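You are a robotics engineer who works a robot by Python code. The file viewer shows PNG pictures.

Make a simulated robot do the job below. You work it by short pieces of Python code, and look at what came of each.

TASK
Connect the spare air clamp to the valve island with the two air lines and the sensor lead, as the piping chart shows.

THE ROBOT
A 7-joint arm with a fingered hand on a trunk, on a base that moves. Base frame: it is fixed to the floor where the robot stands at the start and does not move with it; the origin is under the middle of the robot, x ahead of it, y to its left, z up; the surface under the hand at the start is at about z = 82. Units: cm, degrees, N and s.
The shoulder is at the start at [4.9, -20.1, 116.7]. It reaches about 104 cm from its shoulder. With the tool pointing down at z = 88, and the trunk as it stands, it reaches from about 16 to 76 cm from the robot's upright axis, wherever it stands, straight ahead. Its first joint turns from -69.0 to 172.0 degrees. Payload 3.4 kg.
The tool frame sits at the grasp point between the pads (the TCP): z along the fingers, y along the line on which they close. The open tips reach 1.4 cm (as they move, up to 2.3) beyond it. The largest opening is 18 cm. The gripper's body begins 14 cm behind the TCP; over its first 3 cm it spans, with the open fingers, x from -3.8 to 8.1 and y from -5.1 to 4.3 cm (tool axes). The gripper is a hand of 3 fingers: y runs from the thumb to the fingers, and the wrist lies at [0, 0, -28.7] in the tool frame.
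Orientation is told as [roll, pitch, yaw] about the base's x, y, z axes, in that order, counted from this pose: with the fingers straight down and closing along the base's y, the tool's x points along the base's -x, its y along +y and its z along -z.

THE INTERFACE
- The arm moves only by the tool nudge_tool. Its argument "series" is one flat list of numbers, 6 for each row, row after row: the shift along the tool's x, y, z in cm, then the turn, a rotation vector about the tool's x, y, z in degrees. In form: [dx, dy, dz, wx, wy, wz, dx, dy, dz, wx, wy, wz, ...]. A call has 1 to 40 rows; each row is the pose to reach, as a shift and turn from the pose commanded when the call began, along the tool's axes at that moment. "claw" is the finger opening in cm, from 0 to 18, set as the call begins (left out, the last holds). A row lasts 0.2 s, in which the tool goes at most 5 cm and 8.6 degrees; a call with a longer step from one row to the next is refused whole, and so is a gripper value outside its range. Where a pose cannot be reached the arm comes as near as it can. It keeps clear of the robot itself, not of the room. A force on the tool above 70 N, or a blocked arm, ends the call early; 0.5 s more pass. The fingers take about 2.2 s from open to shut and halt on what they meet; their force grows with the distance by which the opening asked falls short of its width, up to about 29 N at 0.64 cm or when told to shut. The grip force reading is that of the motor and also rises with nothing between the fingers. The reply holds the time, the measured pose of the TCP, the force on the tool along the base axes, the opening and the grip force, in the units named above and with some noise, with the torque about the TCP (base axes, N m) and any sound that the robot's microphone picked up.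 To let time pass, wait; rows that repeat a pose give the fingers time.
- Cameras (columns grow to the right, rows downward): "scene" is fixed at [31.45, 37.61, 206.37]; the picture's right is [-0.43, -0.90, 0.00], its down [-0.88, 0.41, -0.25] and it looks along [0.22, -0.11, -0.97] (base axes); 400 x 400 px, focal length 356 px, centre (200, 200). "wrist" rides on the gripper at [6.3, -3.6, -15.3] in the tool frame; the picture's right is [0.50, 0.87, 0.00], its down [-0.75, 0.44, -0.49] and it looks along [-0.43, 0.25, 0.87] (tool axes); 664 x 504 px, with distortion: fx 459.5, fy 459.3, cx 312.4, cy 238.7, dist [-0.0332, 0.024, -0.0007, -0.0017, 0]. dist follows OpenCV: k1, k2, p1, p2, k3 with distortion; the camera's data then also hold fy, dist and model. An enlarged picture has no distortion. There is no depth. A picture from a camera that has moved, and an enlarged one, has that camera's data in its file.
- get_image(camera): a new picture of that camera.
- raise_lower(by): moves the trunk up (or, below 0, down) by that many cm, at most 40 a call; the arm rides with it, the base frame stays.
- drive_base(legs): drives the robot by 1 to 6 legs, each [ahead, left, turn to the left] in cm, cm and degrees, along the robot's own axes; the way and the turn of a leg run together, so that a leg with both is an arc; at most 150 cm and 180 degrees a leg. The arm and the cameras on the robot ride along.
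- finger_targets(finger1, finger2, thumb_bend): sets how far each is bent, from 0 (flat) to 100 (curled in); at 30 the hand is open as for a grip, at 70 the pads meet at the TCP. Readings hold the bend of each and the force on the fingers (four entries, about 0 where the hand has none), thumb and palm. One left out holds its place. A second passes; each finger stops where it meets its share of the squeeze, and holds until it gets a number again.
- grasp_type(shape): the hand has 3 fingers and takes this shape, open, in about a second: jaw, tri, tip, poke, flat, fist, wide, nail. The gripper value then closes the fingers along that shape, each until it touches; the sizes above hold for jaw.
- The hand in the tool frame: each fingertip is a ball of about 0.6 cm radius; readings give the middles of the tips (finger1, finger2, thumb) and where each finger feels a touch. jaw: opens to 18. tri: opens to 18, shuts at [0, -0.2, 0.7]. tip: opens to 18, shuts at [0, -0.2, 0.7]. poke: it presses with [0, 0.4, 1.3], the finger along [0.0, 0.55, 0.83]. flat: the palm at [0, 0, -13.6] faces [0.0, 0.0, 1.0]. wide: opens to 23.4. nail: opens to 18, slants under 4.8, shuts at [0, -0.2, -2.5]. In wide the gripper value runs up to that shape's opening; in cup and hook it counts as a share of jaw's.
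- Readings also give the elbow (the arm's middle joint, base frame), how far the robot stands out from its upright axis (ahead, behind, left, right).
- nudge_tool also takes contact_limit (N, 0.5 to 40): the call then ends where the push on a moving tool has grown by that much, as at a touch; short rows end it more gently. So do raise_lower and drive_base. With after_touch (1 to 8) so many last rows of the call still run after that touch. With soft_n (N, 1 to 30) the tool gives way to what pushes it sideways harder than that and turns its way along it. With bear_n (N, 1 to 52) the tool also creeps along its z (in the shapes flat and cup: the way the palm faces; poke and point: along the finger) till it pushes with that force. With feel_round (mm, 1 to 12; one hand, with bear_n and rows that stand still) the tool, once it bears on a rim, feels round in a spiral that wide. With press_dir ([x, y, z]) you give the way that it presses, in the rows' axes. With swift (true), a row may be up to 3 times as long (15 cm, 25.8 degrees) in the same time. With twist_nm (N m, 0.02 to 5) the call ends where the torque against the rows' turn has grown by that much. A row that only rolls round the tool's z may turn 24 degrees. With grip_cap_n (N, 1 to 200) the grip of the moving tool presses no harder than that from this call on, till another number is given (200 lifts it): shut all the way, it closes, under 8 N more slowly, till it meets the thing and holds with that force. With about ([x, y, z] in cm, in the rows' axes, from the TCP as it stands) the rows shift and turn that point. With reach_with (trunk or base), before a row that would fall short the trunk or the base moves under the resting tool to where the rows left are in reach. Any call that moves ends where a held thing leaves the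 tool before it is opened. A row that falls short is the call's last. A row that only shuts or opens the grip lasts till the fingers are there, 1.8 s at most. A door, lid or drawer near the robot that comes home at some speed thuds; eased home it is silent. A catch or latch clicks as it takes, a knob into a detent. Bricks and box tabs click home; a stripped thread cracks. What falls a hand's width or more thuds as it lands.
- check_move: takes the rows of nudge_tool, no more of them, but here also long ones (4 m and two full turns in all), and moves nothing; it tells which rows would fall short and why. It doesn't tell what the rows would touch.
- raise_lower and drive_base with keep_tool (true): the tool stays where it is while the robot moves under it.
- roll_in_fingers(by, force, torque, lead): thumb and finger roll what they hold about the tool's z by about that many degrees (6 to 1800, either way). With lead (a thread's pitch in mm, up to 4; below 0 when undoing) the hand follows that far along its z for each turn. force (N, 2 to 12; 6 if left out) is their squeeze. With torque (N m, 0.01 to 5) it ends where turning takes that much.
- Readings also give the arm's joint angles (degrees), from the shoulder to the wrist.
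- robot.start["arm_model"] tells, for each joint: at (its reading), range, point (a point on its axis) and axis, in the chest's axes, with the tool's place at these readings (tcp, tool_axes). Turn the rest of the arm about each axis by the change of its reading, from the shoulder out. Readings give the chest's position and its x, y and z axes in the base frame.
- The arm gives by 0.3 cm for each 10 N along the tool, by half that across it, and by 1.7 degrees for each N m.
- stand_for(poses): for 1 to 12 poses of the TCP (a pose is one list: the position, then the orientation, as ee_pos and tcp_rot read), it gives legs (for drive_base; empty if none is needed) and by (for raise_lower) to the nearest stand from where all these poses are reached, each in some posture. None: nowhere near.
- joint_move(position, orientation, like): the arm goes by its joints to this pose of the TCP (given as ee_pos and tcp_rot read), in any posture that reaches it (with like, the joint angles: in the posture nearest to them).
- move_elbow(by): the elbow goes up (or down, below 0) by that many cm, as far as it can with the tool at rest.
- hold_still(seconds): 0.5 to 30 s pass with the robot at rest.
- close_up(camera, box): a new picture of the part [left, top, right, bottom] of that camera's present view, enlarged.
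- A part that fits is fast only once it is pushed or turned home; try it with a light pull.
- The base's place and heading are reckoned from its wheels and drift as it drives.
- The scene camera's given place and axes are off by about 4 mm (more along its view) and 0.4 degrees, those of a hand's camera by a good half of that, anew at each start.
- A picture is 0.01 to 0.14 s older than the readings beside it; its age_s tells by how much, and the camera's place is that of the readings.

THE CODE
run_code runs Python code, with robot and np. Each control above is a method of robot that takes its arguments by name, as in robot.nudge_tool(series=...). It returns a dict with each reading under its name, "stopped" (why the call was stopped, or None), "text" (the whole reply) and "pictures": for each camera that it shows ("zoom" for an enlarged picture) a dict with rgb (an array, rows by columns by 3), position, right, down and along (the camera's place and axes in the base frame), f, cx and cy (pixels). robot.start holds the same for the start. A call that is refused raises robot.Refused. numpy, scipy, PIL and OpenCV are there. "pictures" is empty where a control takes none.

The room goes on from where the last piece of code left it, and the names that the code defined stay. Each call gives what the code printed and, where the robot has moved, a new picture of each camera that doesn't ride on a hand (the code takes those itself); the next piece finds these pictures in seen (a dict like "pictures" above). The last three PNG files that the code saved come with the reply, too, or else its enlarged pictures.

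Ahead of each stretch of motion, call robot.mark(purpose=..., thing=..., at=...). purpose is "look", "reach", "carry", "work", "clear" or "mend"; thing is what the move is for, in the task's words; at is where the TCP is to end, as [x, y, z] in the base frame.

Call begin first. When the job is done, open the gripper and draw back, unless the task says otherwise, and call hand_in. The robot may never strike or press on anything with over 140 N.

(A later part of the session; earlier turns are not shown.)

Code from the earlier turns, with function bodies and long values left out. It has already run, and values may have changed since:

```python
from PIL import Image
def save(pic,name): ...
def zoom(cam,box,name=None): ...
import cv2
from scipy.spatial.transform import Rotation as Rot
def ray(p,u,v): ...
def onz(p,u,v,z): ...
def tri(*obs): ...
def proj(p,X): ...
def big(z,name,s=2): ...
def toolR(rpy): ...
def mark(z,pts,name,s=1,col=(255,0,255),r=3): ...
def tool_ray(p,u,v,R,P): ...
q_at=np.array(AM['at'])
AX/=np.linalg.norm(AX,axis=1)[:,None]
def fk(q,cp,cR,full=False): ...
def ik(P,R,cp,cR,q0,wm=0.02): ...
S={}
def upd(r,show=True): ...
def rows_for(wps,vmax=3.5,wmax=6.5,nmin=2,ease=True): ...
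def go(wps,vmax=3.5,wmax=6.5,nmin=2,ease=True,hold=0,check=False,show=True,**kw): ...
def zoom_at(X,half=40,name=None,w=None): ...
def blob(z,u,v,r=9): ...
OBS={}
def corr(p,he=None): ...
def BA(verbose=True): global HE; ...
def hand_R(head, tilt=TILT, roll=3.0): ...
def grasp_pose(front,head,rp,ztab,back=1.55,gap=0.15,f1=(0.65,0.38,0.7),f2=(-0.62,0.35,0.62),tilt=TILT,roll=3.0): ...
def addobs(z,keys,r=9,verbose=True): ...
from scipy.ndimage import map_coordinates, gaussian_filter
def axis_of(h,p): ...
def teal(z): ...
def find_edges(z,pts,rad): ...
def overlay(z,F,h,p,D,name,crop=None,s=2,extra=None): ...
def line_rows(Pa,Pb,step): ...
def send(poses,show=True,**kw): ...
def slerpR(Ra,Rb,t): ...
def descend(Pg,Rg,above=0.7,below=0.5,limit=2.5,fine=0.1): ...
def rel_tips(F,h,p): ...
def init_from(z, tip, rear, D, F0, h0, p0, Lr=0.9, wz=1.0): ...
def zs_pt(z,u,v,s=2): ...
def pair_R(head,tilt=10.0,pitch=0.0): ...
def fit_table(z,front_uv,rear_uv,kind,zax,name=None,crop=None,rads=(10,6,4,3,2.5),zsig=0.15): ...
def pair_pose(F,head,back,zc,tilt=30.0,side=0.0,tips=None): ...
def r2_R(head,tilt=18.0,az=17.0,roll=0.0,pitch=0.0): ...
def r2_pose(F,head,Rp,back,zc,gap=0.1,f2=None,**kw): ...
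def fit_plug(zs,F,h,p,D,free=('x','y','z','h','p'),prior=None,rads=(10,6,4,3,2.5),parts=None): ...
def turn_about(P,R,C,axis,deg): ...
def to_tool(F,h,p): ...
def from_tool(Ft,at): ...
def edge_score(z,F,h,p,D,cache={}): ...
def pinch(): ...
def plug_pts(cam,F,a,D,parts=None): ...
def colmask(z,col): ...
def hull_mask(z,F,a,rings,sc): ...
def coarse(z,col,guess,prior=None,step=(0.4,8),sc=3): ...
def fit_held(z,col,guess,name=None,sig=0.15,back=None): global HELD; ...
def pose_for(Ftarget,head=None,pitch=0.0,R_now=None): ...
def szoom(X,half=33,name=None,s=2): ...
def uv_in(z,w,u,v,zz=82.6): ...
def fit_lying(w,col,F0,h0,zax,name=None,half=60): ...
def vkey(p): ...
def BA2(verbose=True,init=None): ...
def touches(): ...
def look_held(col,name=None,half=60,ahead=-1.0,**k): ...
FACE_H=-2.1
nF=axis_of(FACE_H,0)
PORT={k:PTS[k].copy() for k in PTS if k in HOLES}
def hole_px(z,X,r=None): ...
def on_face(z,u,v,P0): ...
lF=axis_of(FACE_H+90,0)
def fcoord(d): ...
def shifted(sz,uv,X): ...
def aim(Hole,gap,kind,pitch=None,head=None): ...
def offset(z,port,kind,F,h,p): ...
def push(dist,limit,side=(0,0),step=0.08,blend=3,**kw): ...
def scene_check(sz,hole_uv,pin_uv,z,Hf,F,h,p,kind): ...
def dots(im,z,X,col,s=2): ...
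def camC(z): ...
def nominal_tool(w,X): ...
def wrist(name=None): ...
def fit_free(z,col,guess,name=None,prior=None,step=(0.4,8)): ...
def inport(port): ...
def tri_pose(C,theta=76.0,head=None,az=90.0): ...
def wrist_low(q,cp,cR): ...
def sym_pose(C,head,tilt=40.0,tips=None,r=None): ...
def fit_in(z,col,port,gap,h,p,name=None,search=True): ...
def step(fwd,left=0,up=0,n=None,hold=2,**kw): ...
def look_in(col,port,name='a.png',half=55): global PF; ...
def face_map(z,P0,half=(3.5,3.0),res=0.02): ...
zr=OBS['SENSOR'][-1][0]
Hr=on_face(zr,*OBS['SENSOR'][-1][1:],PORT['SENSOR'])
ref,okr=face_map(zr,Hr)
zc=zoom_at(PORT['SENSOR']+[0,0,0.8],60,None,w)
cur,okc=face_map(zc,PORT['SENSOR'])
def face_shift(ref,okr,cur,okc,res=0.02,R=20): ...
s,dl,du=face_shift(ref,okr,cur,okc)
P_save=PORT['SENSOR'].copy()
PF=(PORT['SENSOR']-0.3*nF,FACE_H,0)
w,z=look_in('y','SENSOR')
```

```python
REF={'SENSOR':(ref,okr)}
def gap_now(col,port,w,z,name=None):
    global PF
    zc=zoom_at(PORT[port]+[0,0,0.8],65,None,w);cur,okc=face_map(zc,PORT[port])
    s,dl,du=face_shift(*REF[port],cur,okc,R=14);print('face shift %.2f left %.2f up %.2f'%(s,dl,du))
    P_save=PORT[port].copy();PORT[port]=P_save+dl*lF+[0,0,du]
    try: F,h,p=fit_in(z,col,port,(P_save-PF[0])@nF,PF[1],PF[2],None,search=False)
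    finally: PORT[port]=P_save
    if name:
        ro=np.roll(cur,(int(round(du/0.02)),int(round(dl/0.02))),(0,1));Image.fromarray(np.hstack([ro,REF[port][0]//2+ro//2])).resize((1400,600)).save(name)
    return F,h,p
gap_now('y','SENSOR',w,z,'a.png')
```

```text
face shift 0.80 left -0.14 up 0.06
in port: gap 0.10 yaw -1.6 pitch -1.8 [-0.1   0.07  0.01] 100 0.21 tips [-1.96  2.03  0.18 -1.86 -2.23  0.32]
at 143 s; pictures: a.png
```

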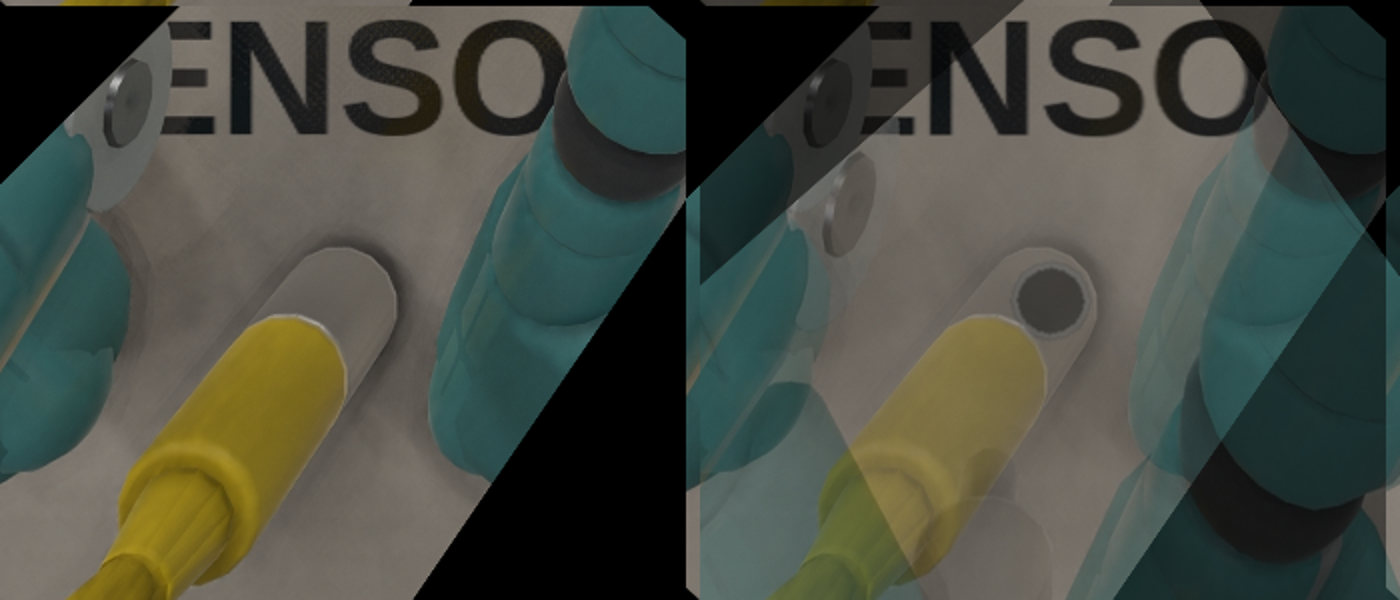

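```python
robot.mark(purpose='work',thing='sensor lead plug into SENSOR',at=[float(x) for x in S['P']+0.3*nF])
step(0.0,0.08,0.15,hold=0)
r=upd(robot.finger_targets(finger1=100,finger2=70,thumb_bend=68.5));touches();print(r.get('mean force'))
w,z=look_in('y','SENSOR')
```

```text
t 143.9 P [69.17, 0.7, 88.24] rot [-22.4, -33.3, 34.2] F [0.2, 0.0, 0.1] T [-0.02, 0.01, 0.03] open 7.07 gf 0.1 stopped None
   tips [[-3.84, -2.19, -7.0], [-2.1, 1.25, 0.68], [0.04, -2.45, 0.71]] bend [100.0, 62.0, 62.0] ff [0.0, 0.1, 0.0, 0.0, 0.0, 0.0] q [48.8, 56.5, -73.5, 99.1, 29.0, -50.9, -58.2]
   mean None []
t 145.1 P [69.37, 0.71, 88.25] rot [-22.4, -33.4, 34.2] F [1.8, -0.9, -0.2] T [-0.01, -0.02, 0.02] open 7.15 gf 9.6 stopped None
   tips [[-3.84, -2.19, -7.0], [-0.59, 0.49, 0.75], [0.05, -1.29, 0.77]] bend [100.0, 69.0, 68.0] ff [0.1, 9.4, 0.0, 0.0, 9.9, 0.1] q [48.8, 56.4, -73.5, 99.0, 29.0, -50.9, -58.2]
   touch 1 tip [70.08  1.4  87.84] d [ 0.07 -0.34  0.07]
   touch 2 tip [70.27 -0.47 88.04] d [ 0.    0.31 -0.05]
[0.48, 0.0, 0.4]
in port: gap 0.05 yaw 3.4 pitch 2.2 [-0.05 -0.18  0.23] 57 0.23 tips [-2.52  0.89  0.04 -2.37 -0.98  0.23]
at 145 s; pictures: scene, a.png
```

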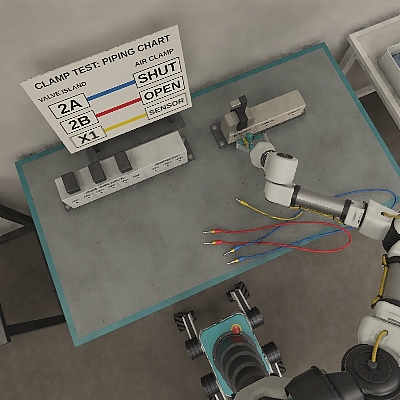

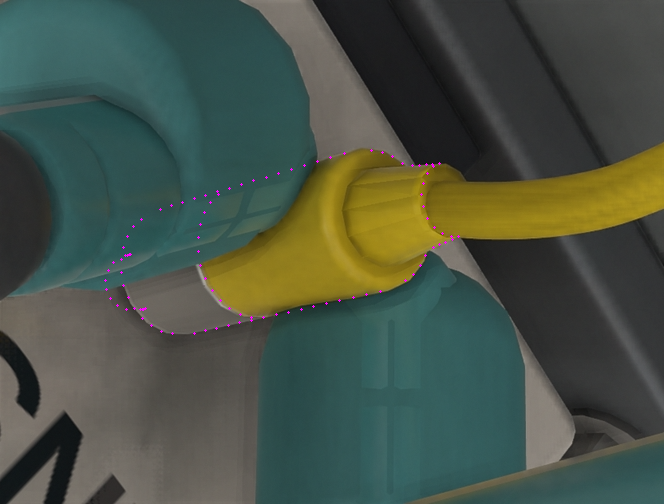

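```python
step(1.0,0.15,0.3);touches()
w,z=look_in('y','SENSOR');gap_now('y','SENSOR',w,z,'b.png')
```

```text
t 147.4 P [70.16, 0.83, 88.95] rot [-22.5, -33.5, 34.2] F [-1.3, -1.8, 4.3] T [0.0, -0.05, 0.05] open 7.07 gf 5.3 stopped None
   tips [[-3.84, -2.19, -7.0], [-1.11, -0.44, 0.61], [0.04, -0.88, 0.66]] bend [100.0, 70.0, 68.0] ff [0.0, 4.5, 0.0, 0.1, 5.6, 0.0] q [49.8, 55.6, -73.4, 98.0, 30.0, -51.3, -59.1]
   mean [-2.43, -1.25, 2.16] []
   touch 1 tip [71.47  0.94 89.23] d [ 0.21  0.   -0.75]
   touch 2 tip [70.86  0.01 88.7 ] d [ 0.04  0.34 -0.24]
in port: gap 0.02 yaw -3.9 pitch 2.6 [-0.02  0.06  0.  ] 57 0.2 tips [-1.18  0.18  1.31 -1.71 -0.8   0.8 ]
face shift 0.48 left -0.06 up 0.14
in port: gap 0.13 yaw -4.2 pitch 3.0 [-0.13  0.04 -0.01] 56 0.24 tips [-1.07  0.27  1.19 -1.6  -0.73  0.68]
at 148 s; pictures: scene, a.png, b.png
```

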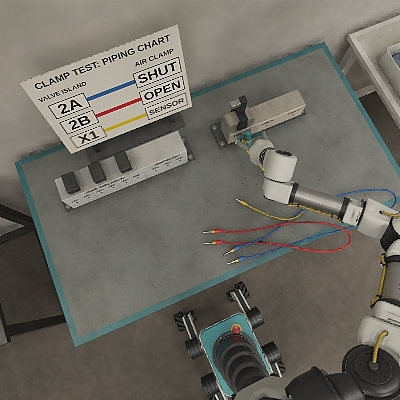

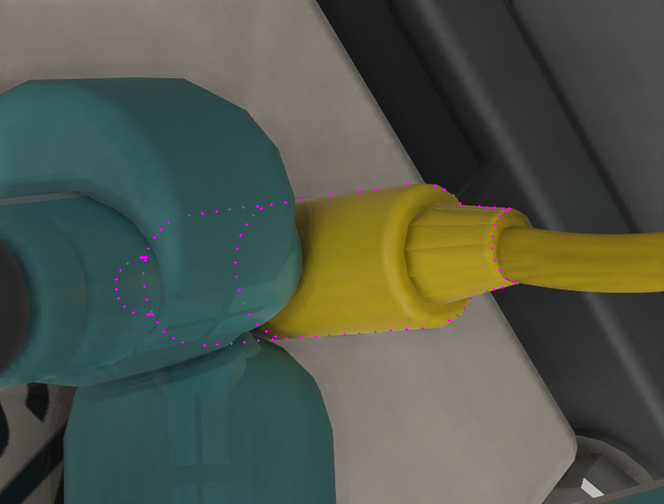

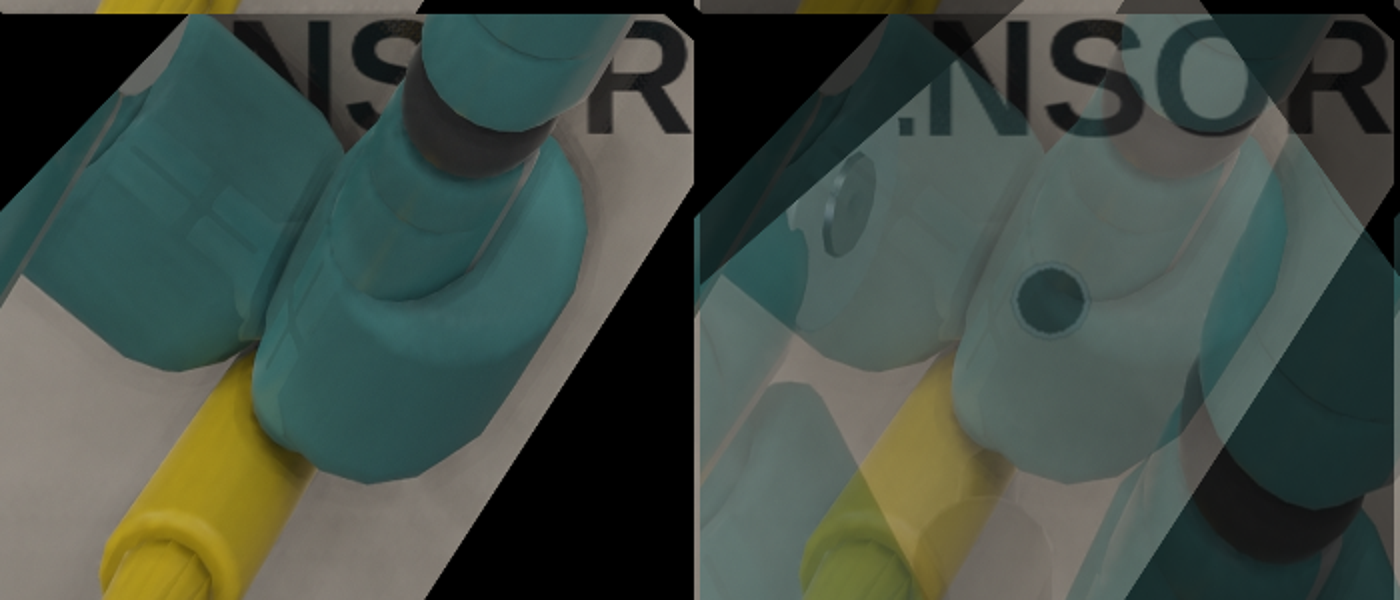

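```python
def wrist_low(q,cp,cR):
    P,Rt_,pts=fk(q,cp,cR,True)
    R=np.eye(3)
    for i in range(5): R=R@Rot.from_rotvec(AX[i]*np.radians(q[i]-q_at[i])).as_matrix()
    ax=cR@R@AX[5];c=pts[5]
    return round(min((c+s*ax)[2]-4.2*np.sqrt(1-ax[2]**2) for s in (-10.6,4)),1),(c-6.6*ax).round(0)
def arm_now(): r=S['r'];return np.array(r['joint angles']),np.array(r['chest position']),np.array(r['chest axes']).T
C=PORT['SENSOR']-2.3*nF
Pt,Rt=tri_pose(C,74.0)
robot.mark(purpose='mend',thing='sensor lead plug in SENSOR',at=[float(x) for x in Pt])
r=upd(robot.finger_targets(finger1=100,finger2=62,thumb_bend=62))
go([(S['P']+[-0.6,0,1.0],S['R']),(S['P']+[-3.5,0,2.5],slerpR(S['R'],Rt,0.15))],vmax=1.2,wmax=5)
go([(Pt+[-2.0,0,3.6],Rt)],vmax=1.5,wmax=5.5,claw=3.6)
print(wrist_low(*arm_now()),S['r']['elbow'])
w=wrist('a.png');sz=szoom(PORT['SENSOR']+[-18,0,3],70,'b.png')
```

```text
t 148.7 P [70.05, 0.97, 88.62] rot [-22.4, -33.2, 34.2] F [0.1, -0.8, 0.5] T [0.0, 0.02, -0.06] open 7.08 gf 0.1 stopped None
   tips [[-3.84, -2.19, -7.0], [-2.19, 1.23, 0.69], [0.01, -2.36, 0.76]] bend [100.0, 62.0, 62.0] ff [0.1, 0.0, 0.0, 0.0, 0.0, 0.0] q [49.8, 55.4, -73.4, 97.8, 30.0, -51.1, -59.2]
t 150.4 P [66.69, 1.03, 91.05] rot [-33.1, -31.9, 44.9] F [0.0, -0.1, -0.3] T [0.04, 0.01, 0.0] open 7.08 gf 0.0 stopped None
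   tips [[-3.84, -2.19, -7.0], [-2.19, 1.23, 0.69], [0.01, -2.36, 0.76]] bend [100.0, 62.0, 62.0] ff [0.0, 0.1, 0.0, 0.1, 0.0, 0.0] q [46.4, 60.7, -74.3, 107.2, 18.0, -53.2, -57.4]
t 153.6 P [67.8, 0.55, 91.59] rot [-73.6, 0.0, 88.0] F [0.2, -0.3, 0.2] T [0.0, 0.0, 0.01] open 3.63 gf 0.0 stopped None
   tips [[2.03, 1.22, 0.72], [-2.19, 1.23, 0.69], [0.01, -2.36, 0.76]] bend [62.0, 62.0, 62.0] ff [0.0, 0.0, 0.1, 0.0, 0.0, 0.0] q [35.5, 60.9, -77.1, 92.7, -46.0, -39.6, -57.5]
(np.float64(88.7), array([38., -2., 94.])) [13.74, -17.13, 115.38]
at 154 s; pictures: scene, a.png, b.png
```

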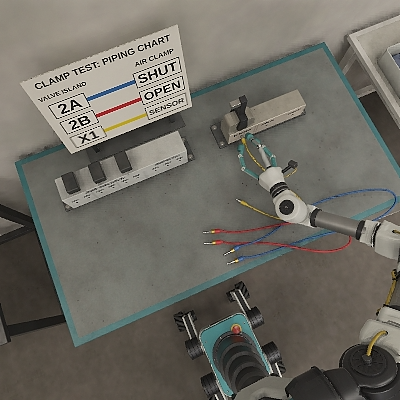

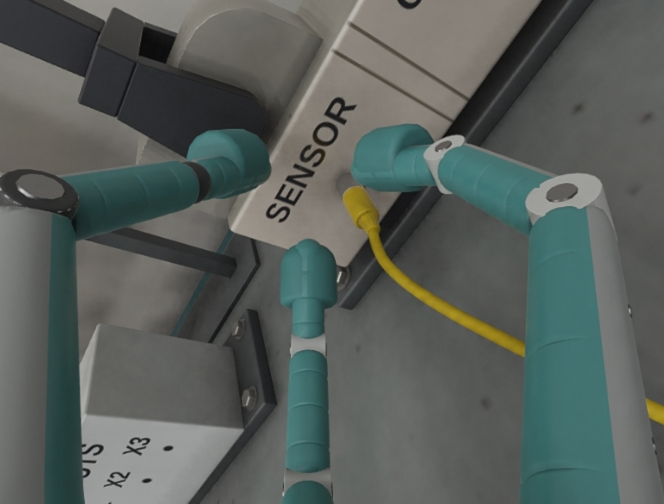

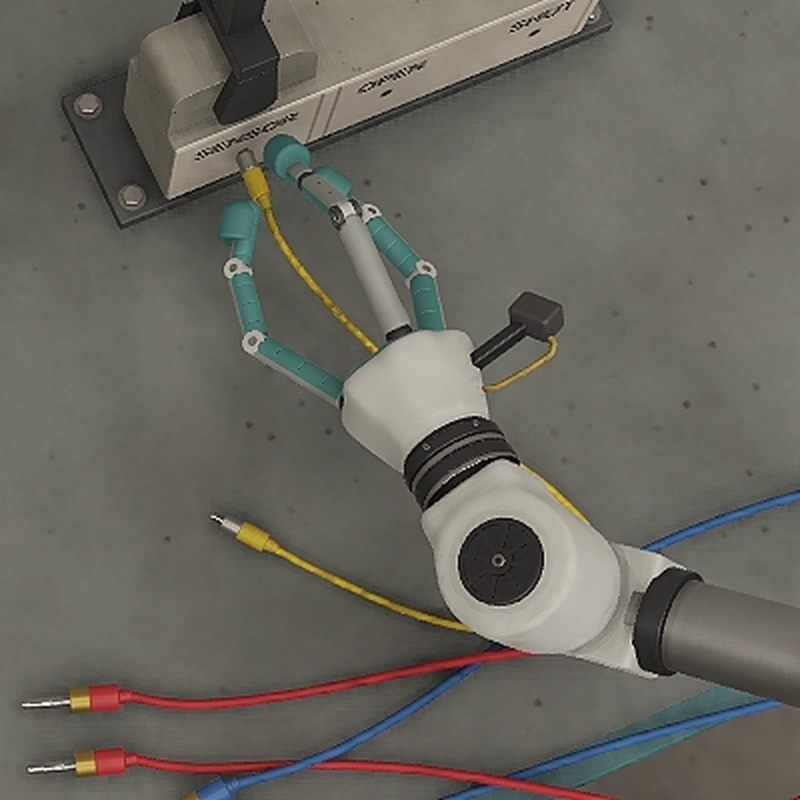

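```python
sz=szoom(PORT['SENSOR']+[-1,0,0],12,'b.png')
z=zoom_at(PORT['SENSOR']-1.5*nF,45,None,w)
PF=(PORT['SENSOR']-0.1*nF,FACE_H,1)
F,h,p=fit_in(z,'y','SENSOR',0.1,FACE_H,1,'a.png');PF=(F,h,p)
gap_now('y','SENSOR',w,z,'c.png')
```

```text
in port: gap 0.30 yaw -2.4 pitch 2.4 [-0.3   0.06  0.23] 96 0.19 tips [-4.36  1.67  2.37 -3.03 -0.48  5.74]
face shift 0.85 left 0.08 up 0.18
in port: gap 0.27 yaw -2.4 pitch 2.5 [-0.27 -0.01  0.03] 95 0.23 tips [-4.39  1.66  2.4  -3.05 -0.49  5.77]
at 154 s; pictures: b.png, a.png, c.png
```

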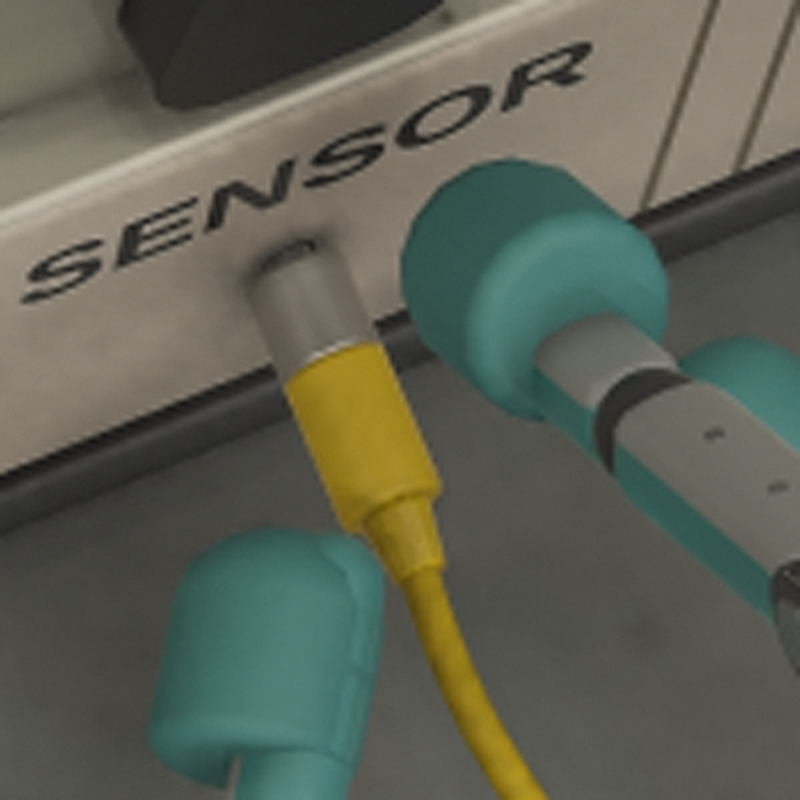

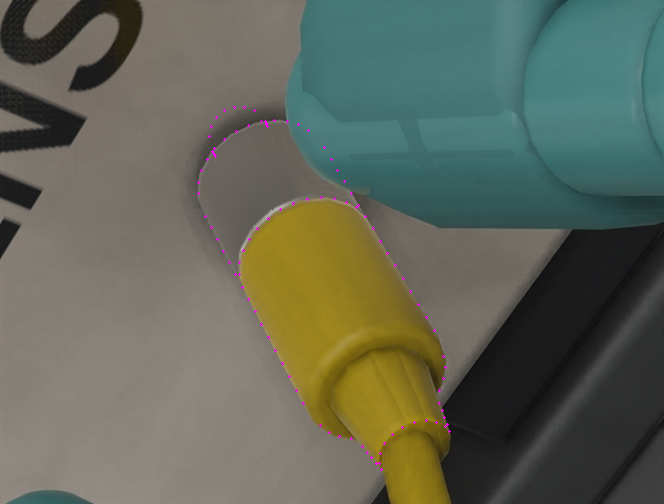

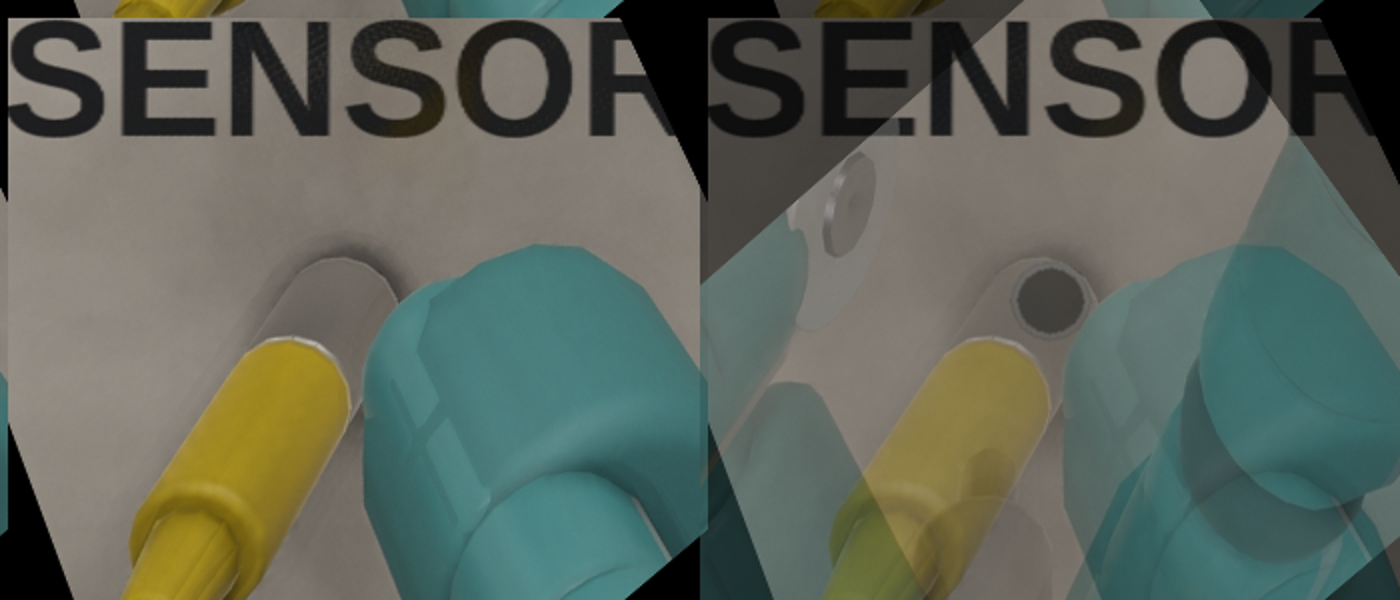

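```python
F,h,p=PF
C=F-2.15*axis_of(h,p)
Pt,Rt=tri_pose(C,75.0)
robot.mark(purpose='reach',thing='sensor lead plug in SENSOR',at=[float(x) for x in Pt])
go([(Pt+[-0.3,0,1.2],Rt),(Pt,Rt)],vmax=0.6,contact_limit=4)
print(wrist_low(*arm_now()))
w=wrist();print(rel_tips(*PF))
r=send([(S['P'],S['R'])]*5,claw=0.0,grip_cap_n=200);touches();print(r.get('mean force'))
w=wrist('a.png');print(rel_tips(*PF));sz=szoom(PORT['SENSOR']+[-1,0,0],12,'b.png')
```

```text
t 156.2 P [69.68, 0.81, 88.14] rot [-75.1, 0.1, 88.2] F [-0.4, 0.2, -1.4] T [0.02, 0.03, 0.0] open 3.63 gf 0.0 stopped None
   tips [[2.03, 1.22, 0.72], [-2.19, 1.23, 0.69], [0.01, -2.36, 0.76]] bend [62.0, 62.0, 62.0] ff [0.0, 0.1, 0.1, 0.0, 0.0, 0.1] q [35.4, 55.5, -77.5, 82.9, -54.0, -37.9, -49.8]
(np.float64(84.9), array([40., -2., 91.]))
[[-2.28 -2.08 -1.27]
 [-2.51  2.14 -1.26]
 [-1.27 -0.02  2.14]]
t 158.8 P [69.81, 0.88, 88.22] rot [-75.2, 0.1, 88.2] F [3.0, -0.4, 1.4] T [-0.03, -0.03, 0.0] open 1.1 gf 29.4 stopped None
   tips [[0.96, 0.59, 0.67], [-0.74, 0.26, 0.54], [-0.03, -0.67, 0.54]] bend [68.0, 70.0, 68.0] ff [25.5, 22.1, 0.0, 0.0, 24.8, 0.1] q [35.5, 55.4, -77.4, 82.7, -54.1, -37.8, -49.7]
   touch 0 tip [70.28 -0.1  87.48] d [-0.01  0.32  0.09]
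   touch 1 tip [70.29  1.6  87.83] d [ 0.1  -0.34 -0.13]
   touch 2 tip [70.5   0.89 88.73] d [-0.07 -0.04 -0.27]
[0.89, 0.05, 0.51]
[[-2.08 -1.07 -0.65]
 [-2.18  0.62 -0.29]
 [-1.87 -0.07  0.6 ]]
at 159 s; pictures: scene, a.png, b.png
```

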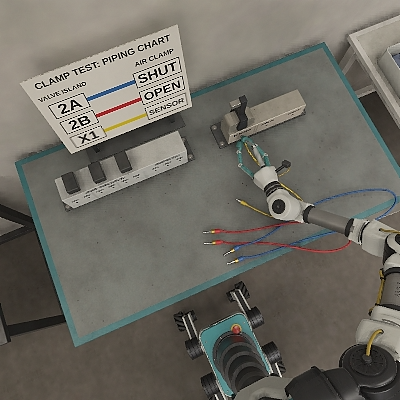

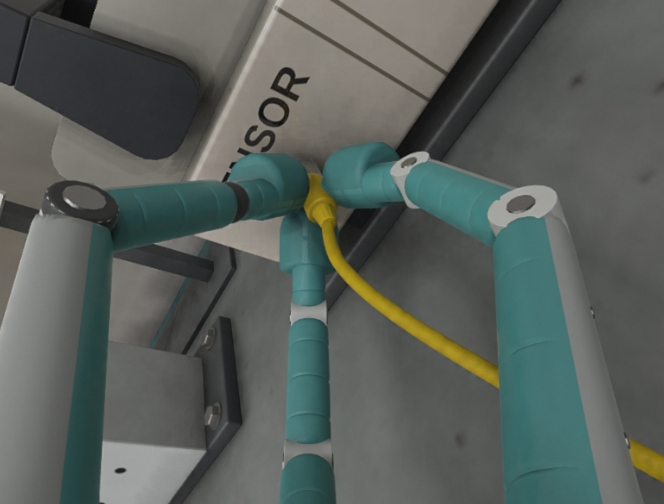

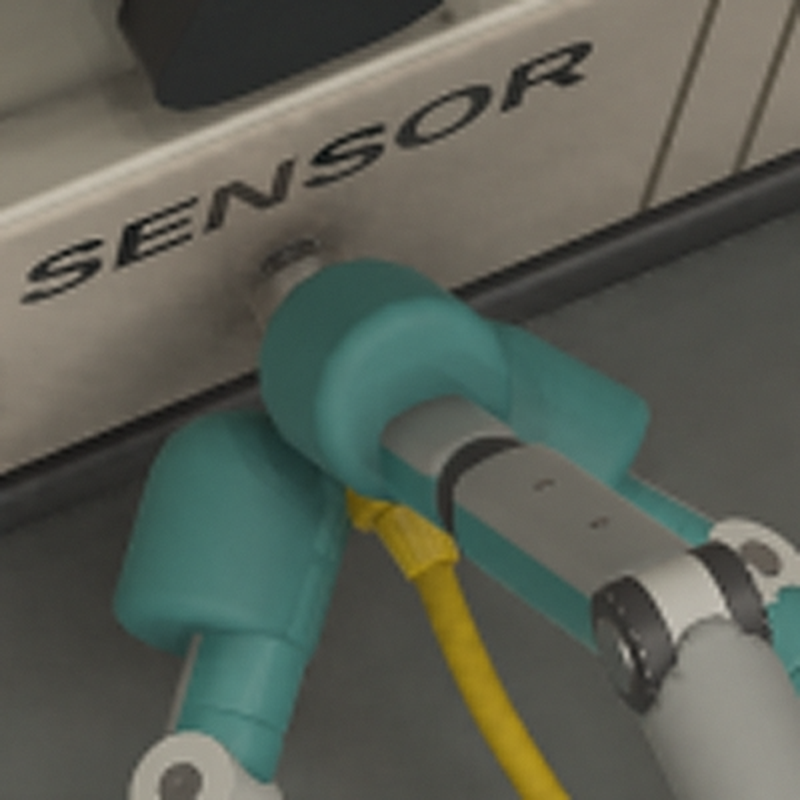

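```python
robot.mark(purpose='work',thing='sensor lead plug into SENSOR',at=[float(x) for x in S['P']+0.5*nF])
r=push(2.0,24,side=(0,0.1),step=0.1,blend=10);touches();print(r['text'][-250:])
w=wrist('a.png');print(rel_tips(*PF));sz=szoom(PORT['SENSOR']+[-1,0,0],12,'b.png')
```

```text
t 163.1 P [70.91, 0.68, 88.0] rot [-74.8, 0.2, 88.2] F [-12.7, -4.5, -1.2] T [0.0, -0.02, 0.06] open 0.02 gf 28.8 stopped None
   tips [[-3.6, -0.19, -1.03], [2.17, -2.24, -0.82], [0.03, 2.41, -0.56]] bend [82.0, 81.0, 79.0] ff [0.0, 0.0, 0.0, 0.0, 32.9, 0.0] q [36.5, 54.0, -77.2, 80.1, -53.7, -36.0, -49.9]
   moved 1.05 mean None []
   touch 2 tip [69.74  0.68 85.82] d [-0.92  0.27  2.08]
0]
trunk travel left (down, up): [-43.2, 11.0]
robot x, y, heading: [-1.48, 35.23, -0.4]
stands out: [72.9, 25.6, 25.7, 57.6]
chest position: [-0.76, 34.37, 132.63]
chest axes: [[1.0, -0.0053, -0.008], [0.0053, 1.0, 0.0063], [0.008, -0.0063, 0.9999]]
[[-2.52  3.34  0.39]
 [-1.43 -2.38  2.28]
 [-2.69 -0.3  -2.23]]
at 163 s; pictures: scene, a.png, b.png
```

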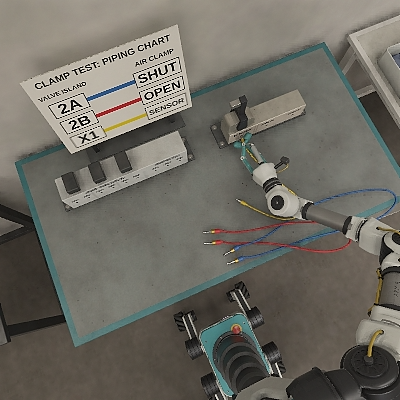

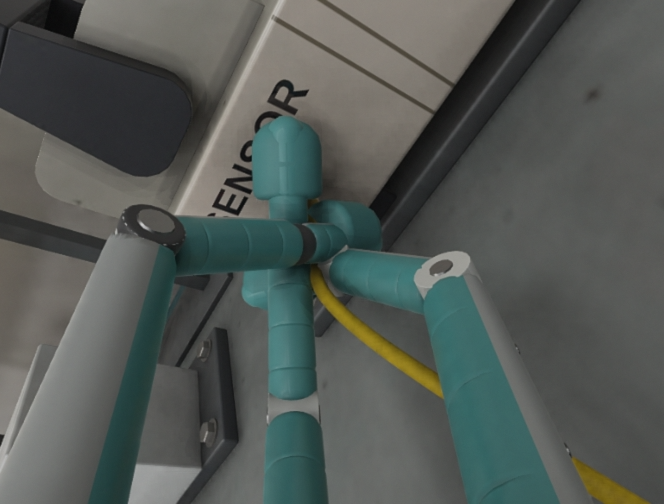

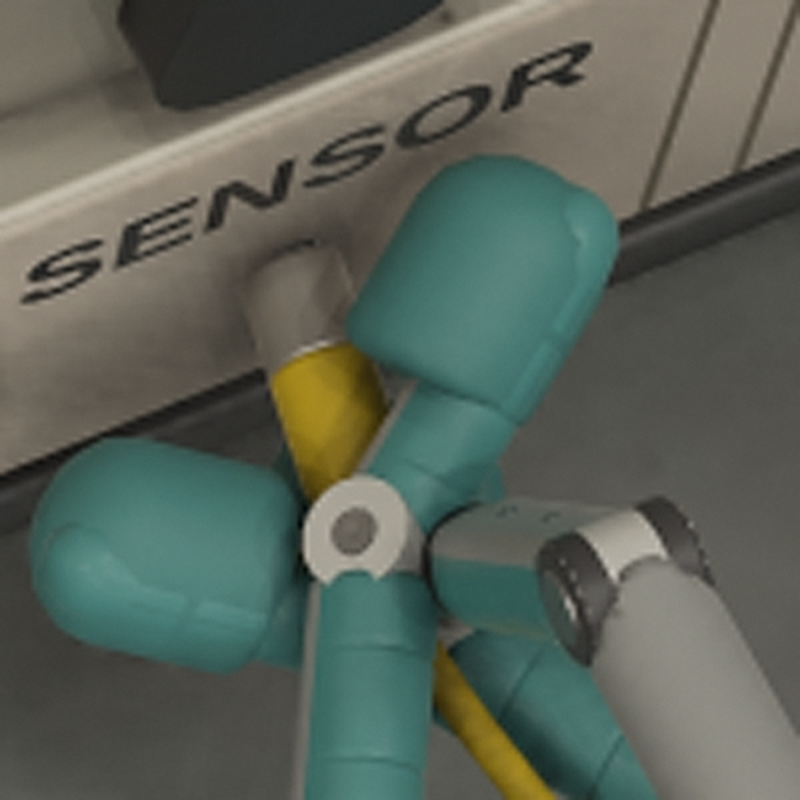

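```python
print(r['text']); print(r.keys())
```

```text
time_s: 163.1
ee_pos: [70.91, 0.68, 88.0]
tcp_rot: [-74.8, 0.2, 88.2]
ft_force: [-12.7, -4.5, -1.2]
ft_torque: [0.0, -0.02, 0.06]
opening: 0.02
gripper_force: 28.8
shape: jaw
bend: [82.0, 81.0, 79.0]
finger forces: [0.0, 0.0, 0.0, 0.0, 32.9, 0.0]
fingertips: [[-3.6, -0.19, -1.03], [2.17, -2.24, -0.82], [0.03, 2.41, -0.56]]
touch: [-, -, [-0.2, 0.65, -2.0]]
joint angles: [36.5, 54.0, -77.2, 80.1, -53.7, -36.0, -49.9]
elbow: [16.11, -13.88, 112.77]
joints allow a turn about the tool's z of: [360.0, -140.0]
trunk travel left (down, up): [-43.2, 11.0]
robot x, y, heading: [-1.48, 35.23, -0.4]
stands out: [72.9, 25.6, 25.7, 57.6]
chest position: [-0.76, 34.37, 132.63]
chest axes: [[1.0, -0.0053, -0.008], [0.0053, 1.0, 0.0063], [0.008, -0.0063, 0.9999]]
dict_keys(['stopped', 'text', 'time_s', 'ee_pos', 'tcp_rot', 'ft_force', 'ft_torque', 'opening', 'gripper_force', 'shape', 'bend', 'finger forces', 'fingertips', 'touch', 'joint angles', 'elbow', "joints allow a turn about the tool's z of", 'trunk travel left (down, up)', 'robot x, y, heading', 'stands out', 'chest position', 'chest axes', 'pictures'])
at 163 s; pictures: none, as the robot has not moved
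```

```python
robot.mark(purpose='mend',thing='sensor lead plug in SENSOR',at=[float(x) for x in S['P']-2.5*nF])
step(-1.1,0,0,hold=1,grip_cap_n=5);touches()
r=push(-1.6,3.5,step=0.25);touches()
r=send([(S['P'],S['R'])]*5,claw=3.6);touches()
w=wrist('a.png');sz=szoom(PORT['SENSOR']+[-1,0,0],12,'b.png')
```

```text
t 165.7 P [70.51, 0.66, 88.0] rot [-74.8, 0.0, 87.9] F [-3.3, -4.3, -2.3] T [0.03, 0.05, 0.06] open 0.02 gf 4.6 stopped None
   tips [[-3.04, -0.12, -0.48], [1.45, -1.86, -0.22], [-0.01, 2.04, -0.08]] bend [80.0, 78.0, 72.0] ff [0.0, 5.6, 0.0, 0.0, 0.0, 0.0] q [35.9, 54.7, -77.1, 81.5, -53.6, -36.8, -50.1]
   mean None []
   touch 1 tip [70.73 -0.8  89.85] d [-1.36  1.89 -1.28]
t 167.1 P [70.2, 0.59, 87.9] rot [-74.6, -0.1, 87.9] F [0.0, -2.1, -0.6] T [-0.01, 0.04, 0.0] open 0.02 gf 4.6 stopped stopped in row 4: the force on the tool changed by as much as was asked; the commanded pose now lies on the row's line, as far along as the tool got
   tips [[-2.87, -0.17, -0.35], [1.42, -1.79, -0.08], [0.04, 1.63, 0.09]] bend [79.0, 78.0, 71.0] ff [0.1, 6.4, 0.0, 0.0, 0.0, 0.0] q [35.5, 55.0, -77.0, 82.0, -53.4, -37.0, -50.2]
   moved -0.31 mean None []
   touch 1 tip [70.55 -0.85 89.64] d [-1.27  1.85 -1.05]
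t 169.0 P [70.31, 0.62, 88.07] rot [-74.8, 0.0, 87.9] F [0.2, 0.4, -0.5] T [-0.02, 0.02, 0.0] open 3.58 gf 0.0 stopped None
   tips [[2.18, 1.19, 0.72], [-2.16, 1.18, 0.7], [0.04, -2.47, 0.71]] bend [62.0, 62.0, 62.0] ff [0.0, 0.0, 0.0, 0.0, 0.0, 0.1] q [35.6, 55.0, -76.9, 81.9, -53.7, -36.9, -50.0]
at 169 s; pictures: scene, a.png, b.png
```

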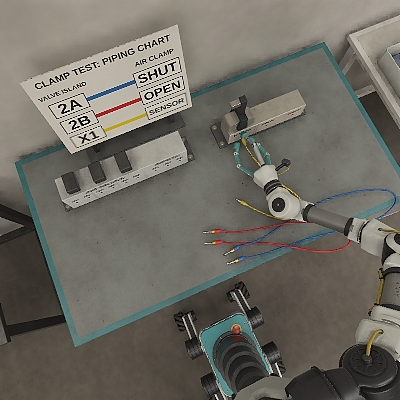

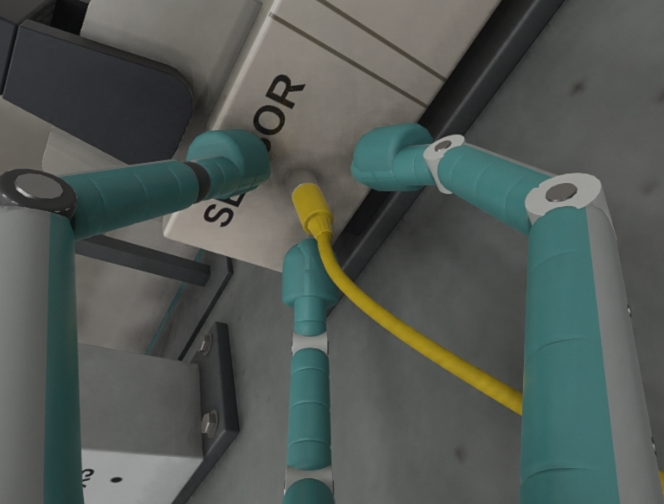

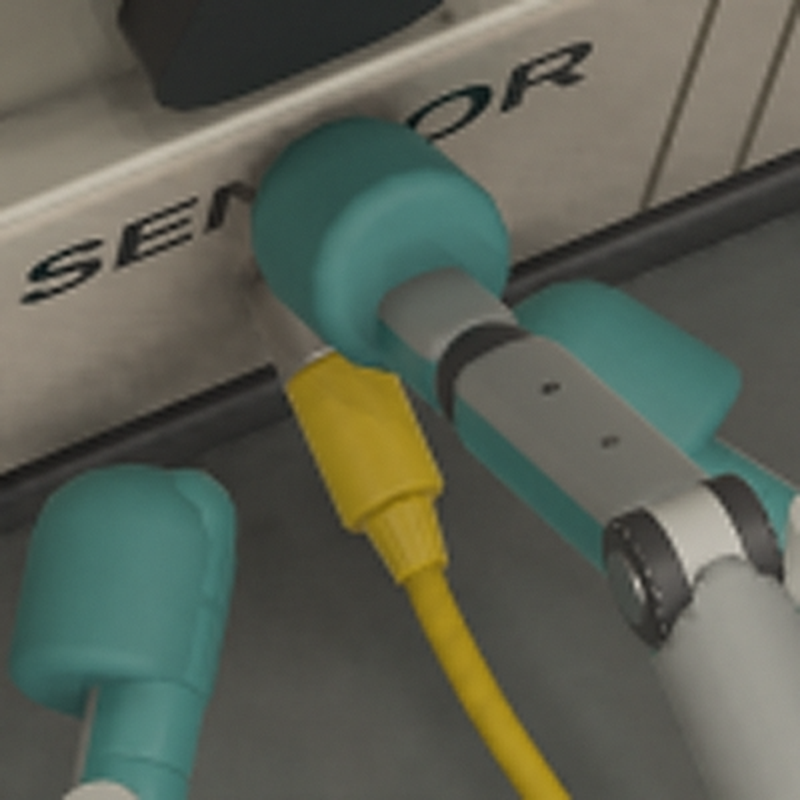

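```python
z=zoom_at(PORT['SENSOR']-1.5*nF,45,None,w)
F,h,p=fit_in(z,'y','SENSOR',0.25,FACE_H-2,2,None);PF=(F,h,p)
C=F-3.7*axis_of(h,p)
Pt,Rt=tri_pose(C,76.0)
robot.mark(purpose='work',thing='sensor lead plug into SENSOR',at=[float(x) for x in Pt+0.5*nF])
go([(Pt,Rt)],vmax=0.6,claw=2.0,grip_cap_n=13)
w=wrist();print(rel_tips(*PF),wrist_low(*arm_now()))
r=send([(S['P'],S['R'])]*4,claw=0.1);touches();print(r.get('mean force'))
w=wrist('a.png');print(rel_tips(*PF));sz=szoom(PORT['SENSOR']+[-1,0,0],12,'b.png')
```

```text
in port: gap 0.10 yaw -4.9 pitch -1.3 [-0.1   0.01  0.06] 66 0.31 tips [-2.17  1.9  -1.16 -1.1  -0.21  2.39]
t 170.6 P [68.4, 1.21, 88.01] rot [-76.1, -0.2, 88.0] F [0.3, -0.4, 0.7] T [-0.01, 0.04, 0.02] open 2.04 gf 0.0 stopped None
   tips [[1.49, 0.78, 0.72], [-1.39, 0.69, 0.69], [-0.01, -1.73, 0.69]] bend [66.0, 66.0, 65.0] ff [0.0, 0.0, 0.1, 0.0, 0.0, 0.0] q [33.4, 56.1, -76.7, 84.5, -55.8, -39.8, -48.9]
[[-3.65 -1.53 -0.88]
 [-3.91  1.33 -0.79]
 [-3.26  0.01  1.58]] (np.float64(84.6), array([39., -2., 90.]))
t 172.6 P [68.36, 1.24, 88.06] rot [-76.2, -0.2, 88.0] F [-1.6, 0.4, 2.1] T [-0.02, -0.04, 0.02] open 0.13 gf 9.3 stopped None
   tips [[1.1, 0.6, 0.83], [-0.31, 0.23, 0.7], [0.0, -0.41, 0.79]] bend [68.0, 71.0, 71.0] ff [8.4, 5.8, 0.0, 0.0, 9.3, 0.1] q [33.4, 56.1, -76.7, 84.5, -55.9, -39.8, -48.8]
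   touch 0 tip [68.98  0.12 87.28] d [-0.02  0.48  0.22]
   touch 1 tip [69.    1.53 87.67] d [ 0.06 -0.33  0.12]
   touch 2 tip [69.22  1.21 88.27] d [ 0.33 -0.29 -0.07]
[-0.6, 0.19, 0.59]
[[-3.58 -1.11 -0.68]
 [-3.75  0.29 -0.29]
 [-3.5   0.    0.31]]
at 173 s; pictures: scene, a.png, b.png
```

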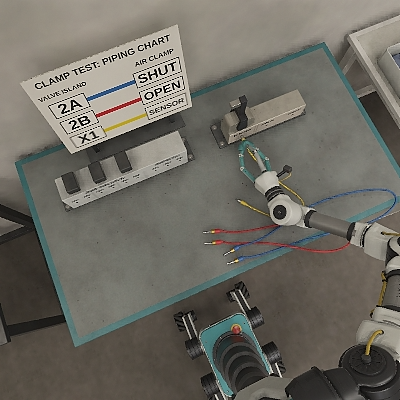

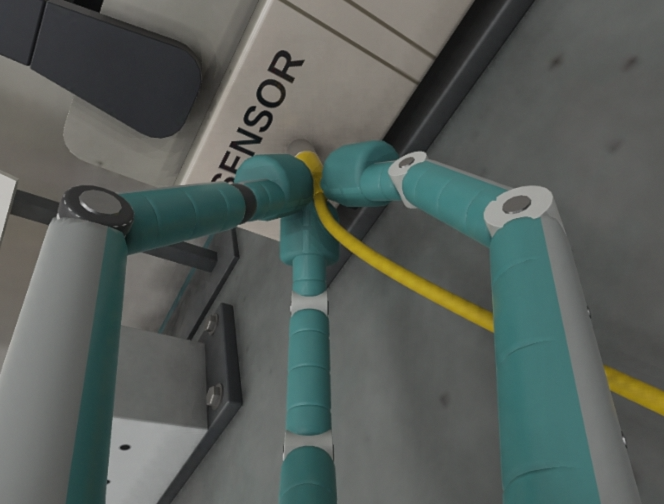

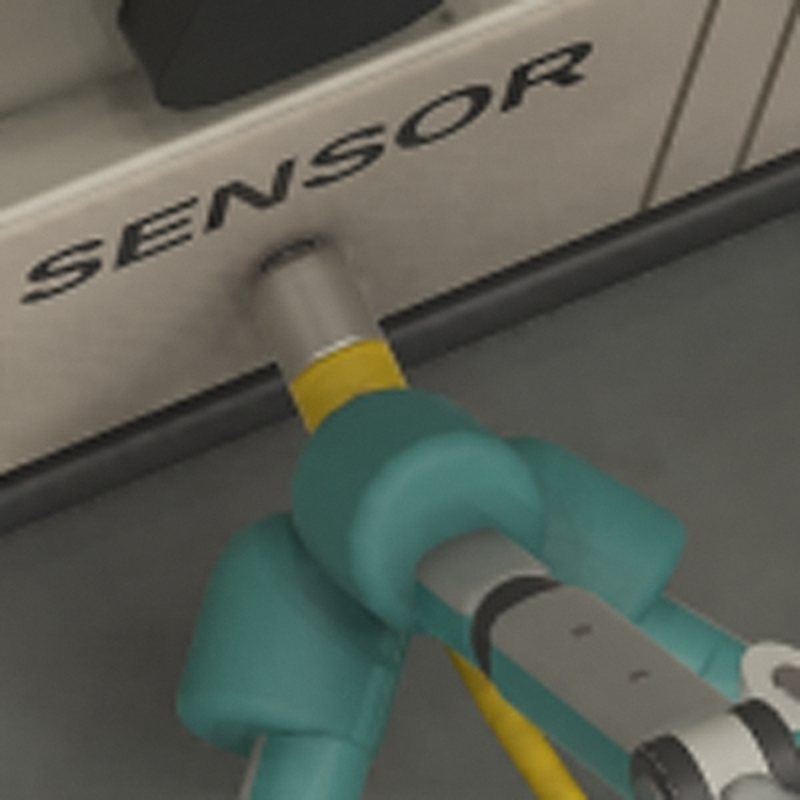

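```python
step(-0.1,-0.42,-0.1,n=3,hold=1,claw=1.6)
r=send([(S['P'],S['R'])]*4,claw=0.1);touches();print(r.get('mean force'))
w=wrist('a.png');sz=szoom(PORT['SENSOR']+[-1,0,0],12,'b.png')
```

```text
t 174.0 P [68.31, 0.65, 87.86] rot [-76.1, -0.2, 88.0] F [0.3, 0.5, 0.6] T [0.0, 0.03, -0.02] open 1.76 gf 0.0 stopped None
   tips [[1.35, 0.73, 0.67], [-1.35, 0.67, 0.68], [0.0, -1.57, 0.7]] bend [66.0, 66.0, 66.0] ff [0.0, 0.0, 0.0, 0.0, 0.0, 0.0] q [33.3, 56.3, -76.5, 84.0, -56.6, -39.3, -47.9]
   mean None []
t 175.4 P [68.28, 0.65, 87.9] rot [-76.2, -0.2, 88.0] F [-1.4, -0.4, 0.6] T [0.01, 0.0, -0.02] open 0.6 gf 9.3 stopped None
   tips [[0.62, 0.32, 0.7], [-0.67, 0.25, 0.72], [-0.08, -0.84, 0.55]] bend [70.0, 70.0, 68.0] ff [7.7, 7.5, 0.0, 0.0, 8.9, 0.0] q [33.3, 56.3, -76.5, 84.0, -56.6, -39.4, -47.9]
   touch 0 tip [68.86  0.01 87.42] d [0.07 0.27 0.18]
   touch 1 tip [68.94  1.3  87.49] d [ 0.04 -0.37  0.17]
   touch 2 tip [69.02  0.7  88.58] d [ 0.23 -0.13 -0.38]
[-0.47, 0.0, 0.32]
at 175 s; pictures: scene, a.png, b.png
```

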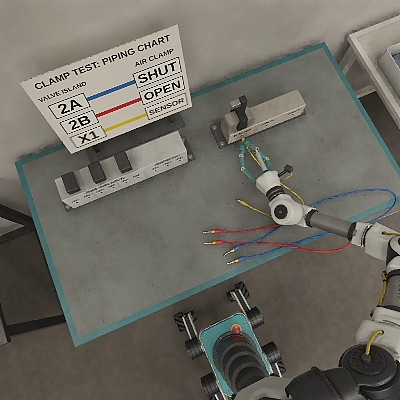

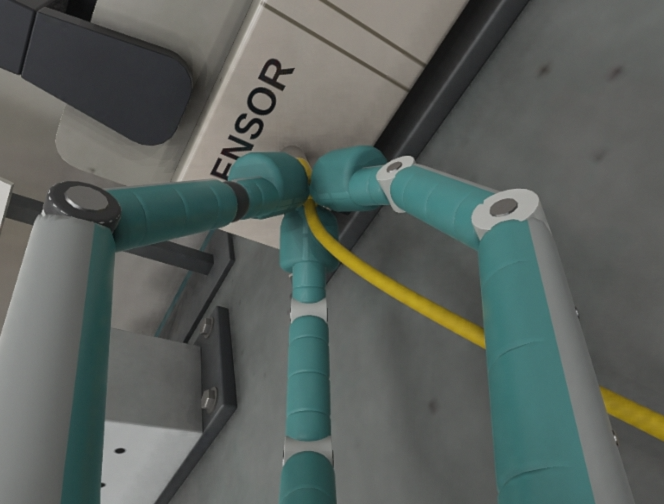

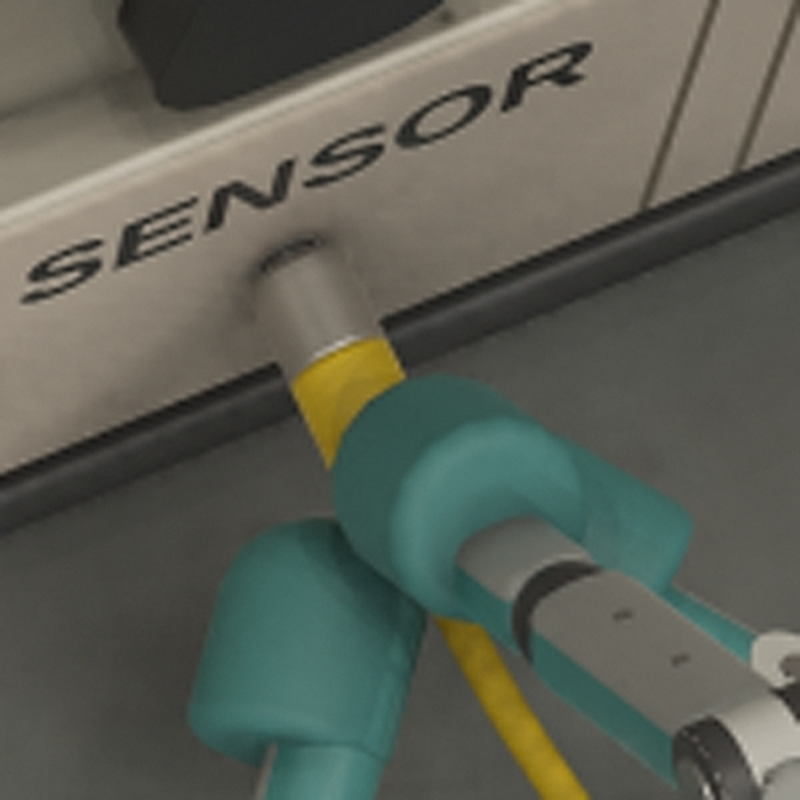

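```python
step(0.9,0.1,0.1,hold=2);touches()
w=wrist();sz=szoom(PORT['SENSOR']+[-1,0,0],12,'a.png')
```

```text
t 177.5 P [68.45, 0.91, 88.0] rot [-76.1, -0.1, 88.0] F [-12.1, -0.1, 1.6] T [0.01, -0.08, -0.02] open 0.57 gf 13.6 stopped None
   tips [[0.62, 0.32, 0.7], [-0.6, 0.51, 0.68], [0.0, -0.74, 0.51]] bend [70.0, 70.0, 68.0] ff [11.4, 10.2, 0.0, 0.0, 16.5, 0.0] q [33.6, 55.9, -76.4, 83.5, -56.2, -39.0, -48.4]
   mean [-12.19, -0.67, 1.84] ['heard: snap']
   touch 0 tip [69.03  0.27 87.52] d [0.08 0.35 0.22]
   touch 1 tip [69.01  1.49 87.34] d [ 0.13 -0.3   0.25]
   touch 2 tip [69.12  0.89 88.6 ] d [ 0.36 -0.03 -0.37]
at 178 s; pictures: scene, a.png
```

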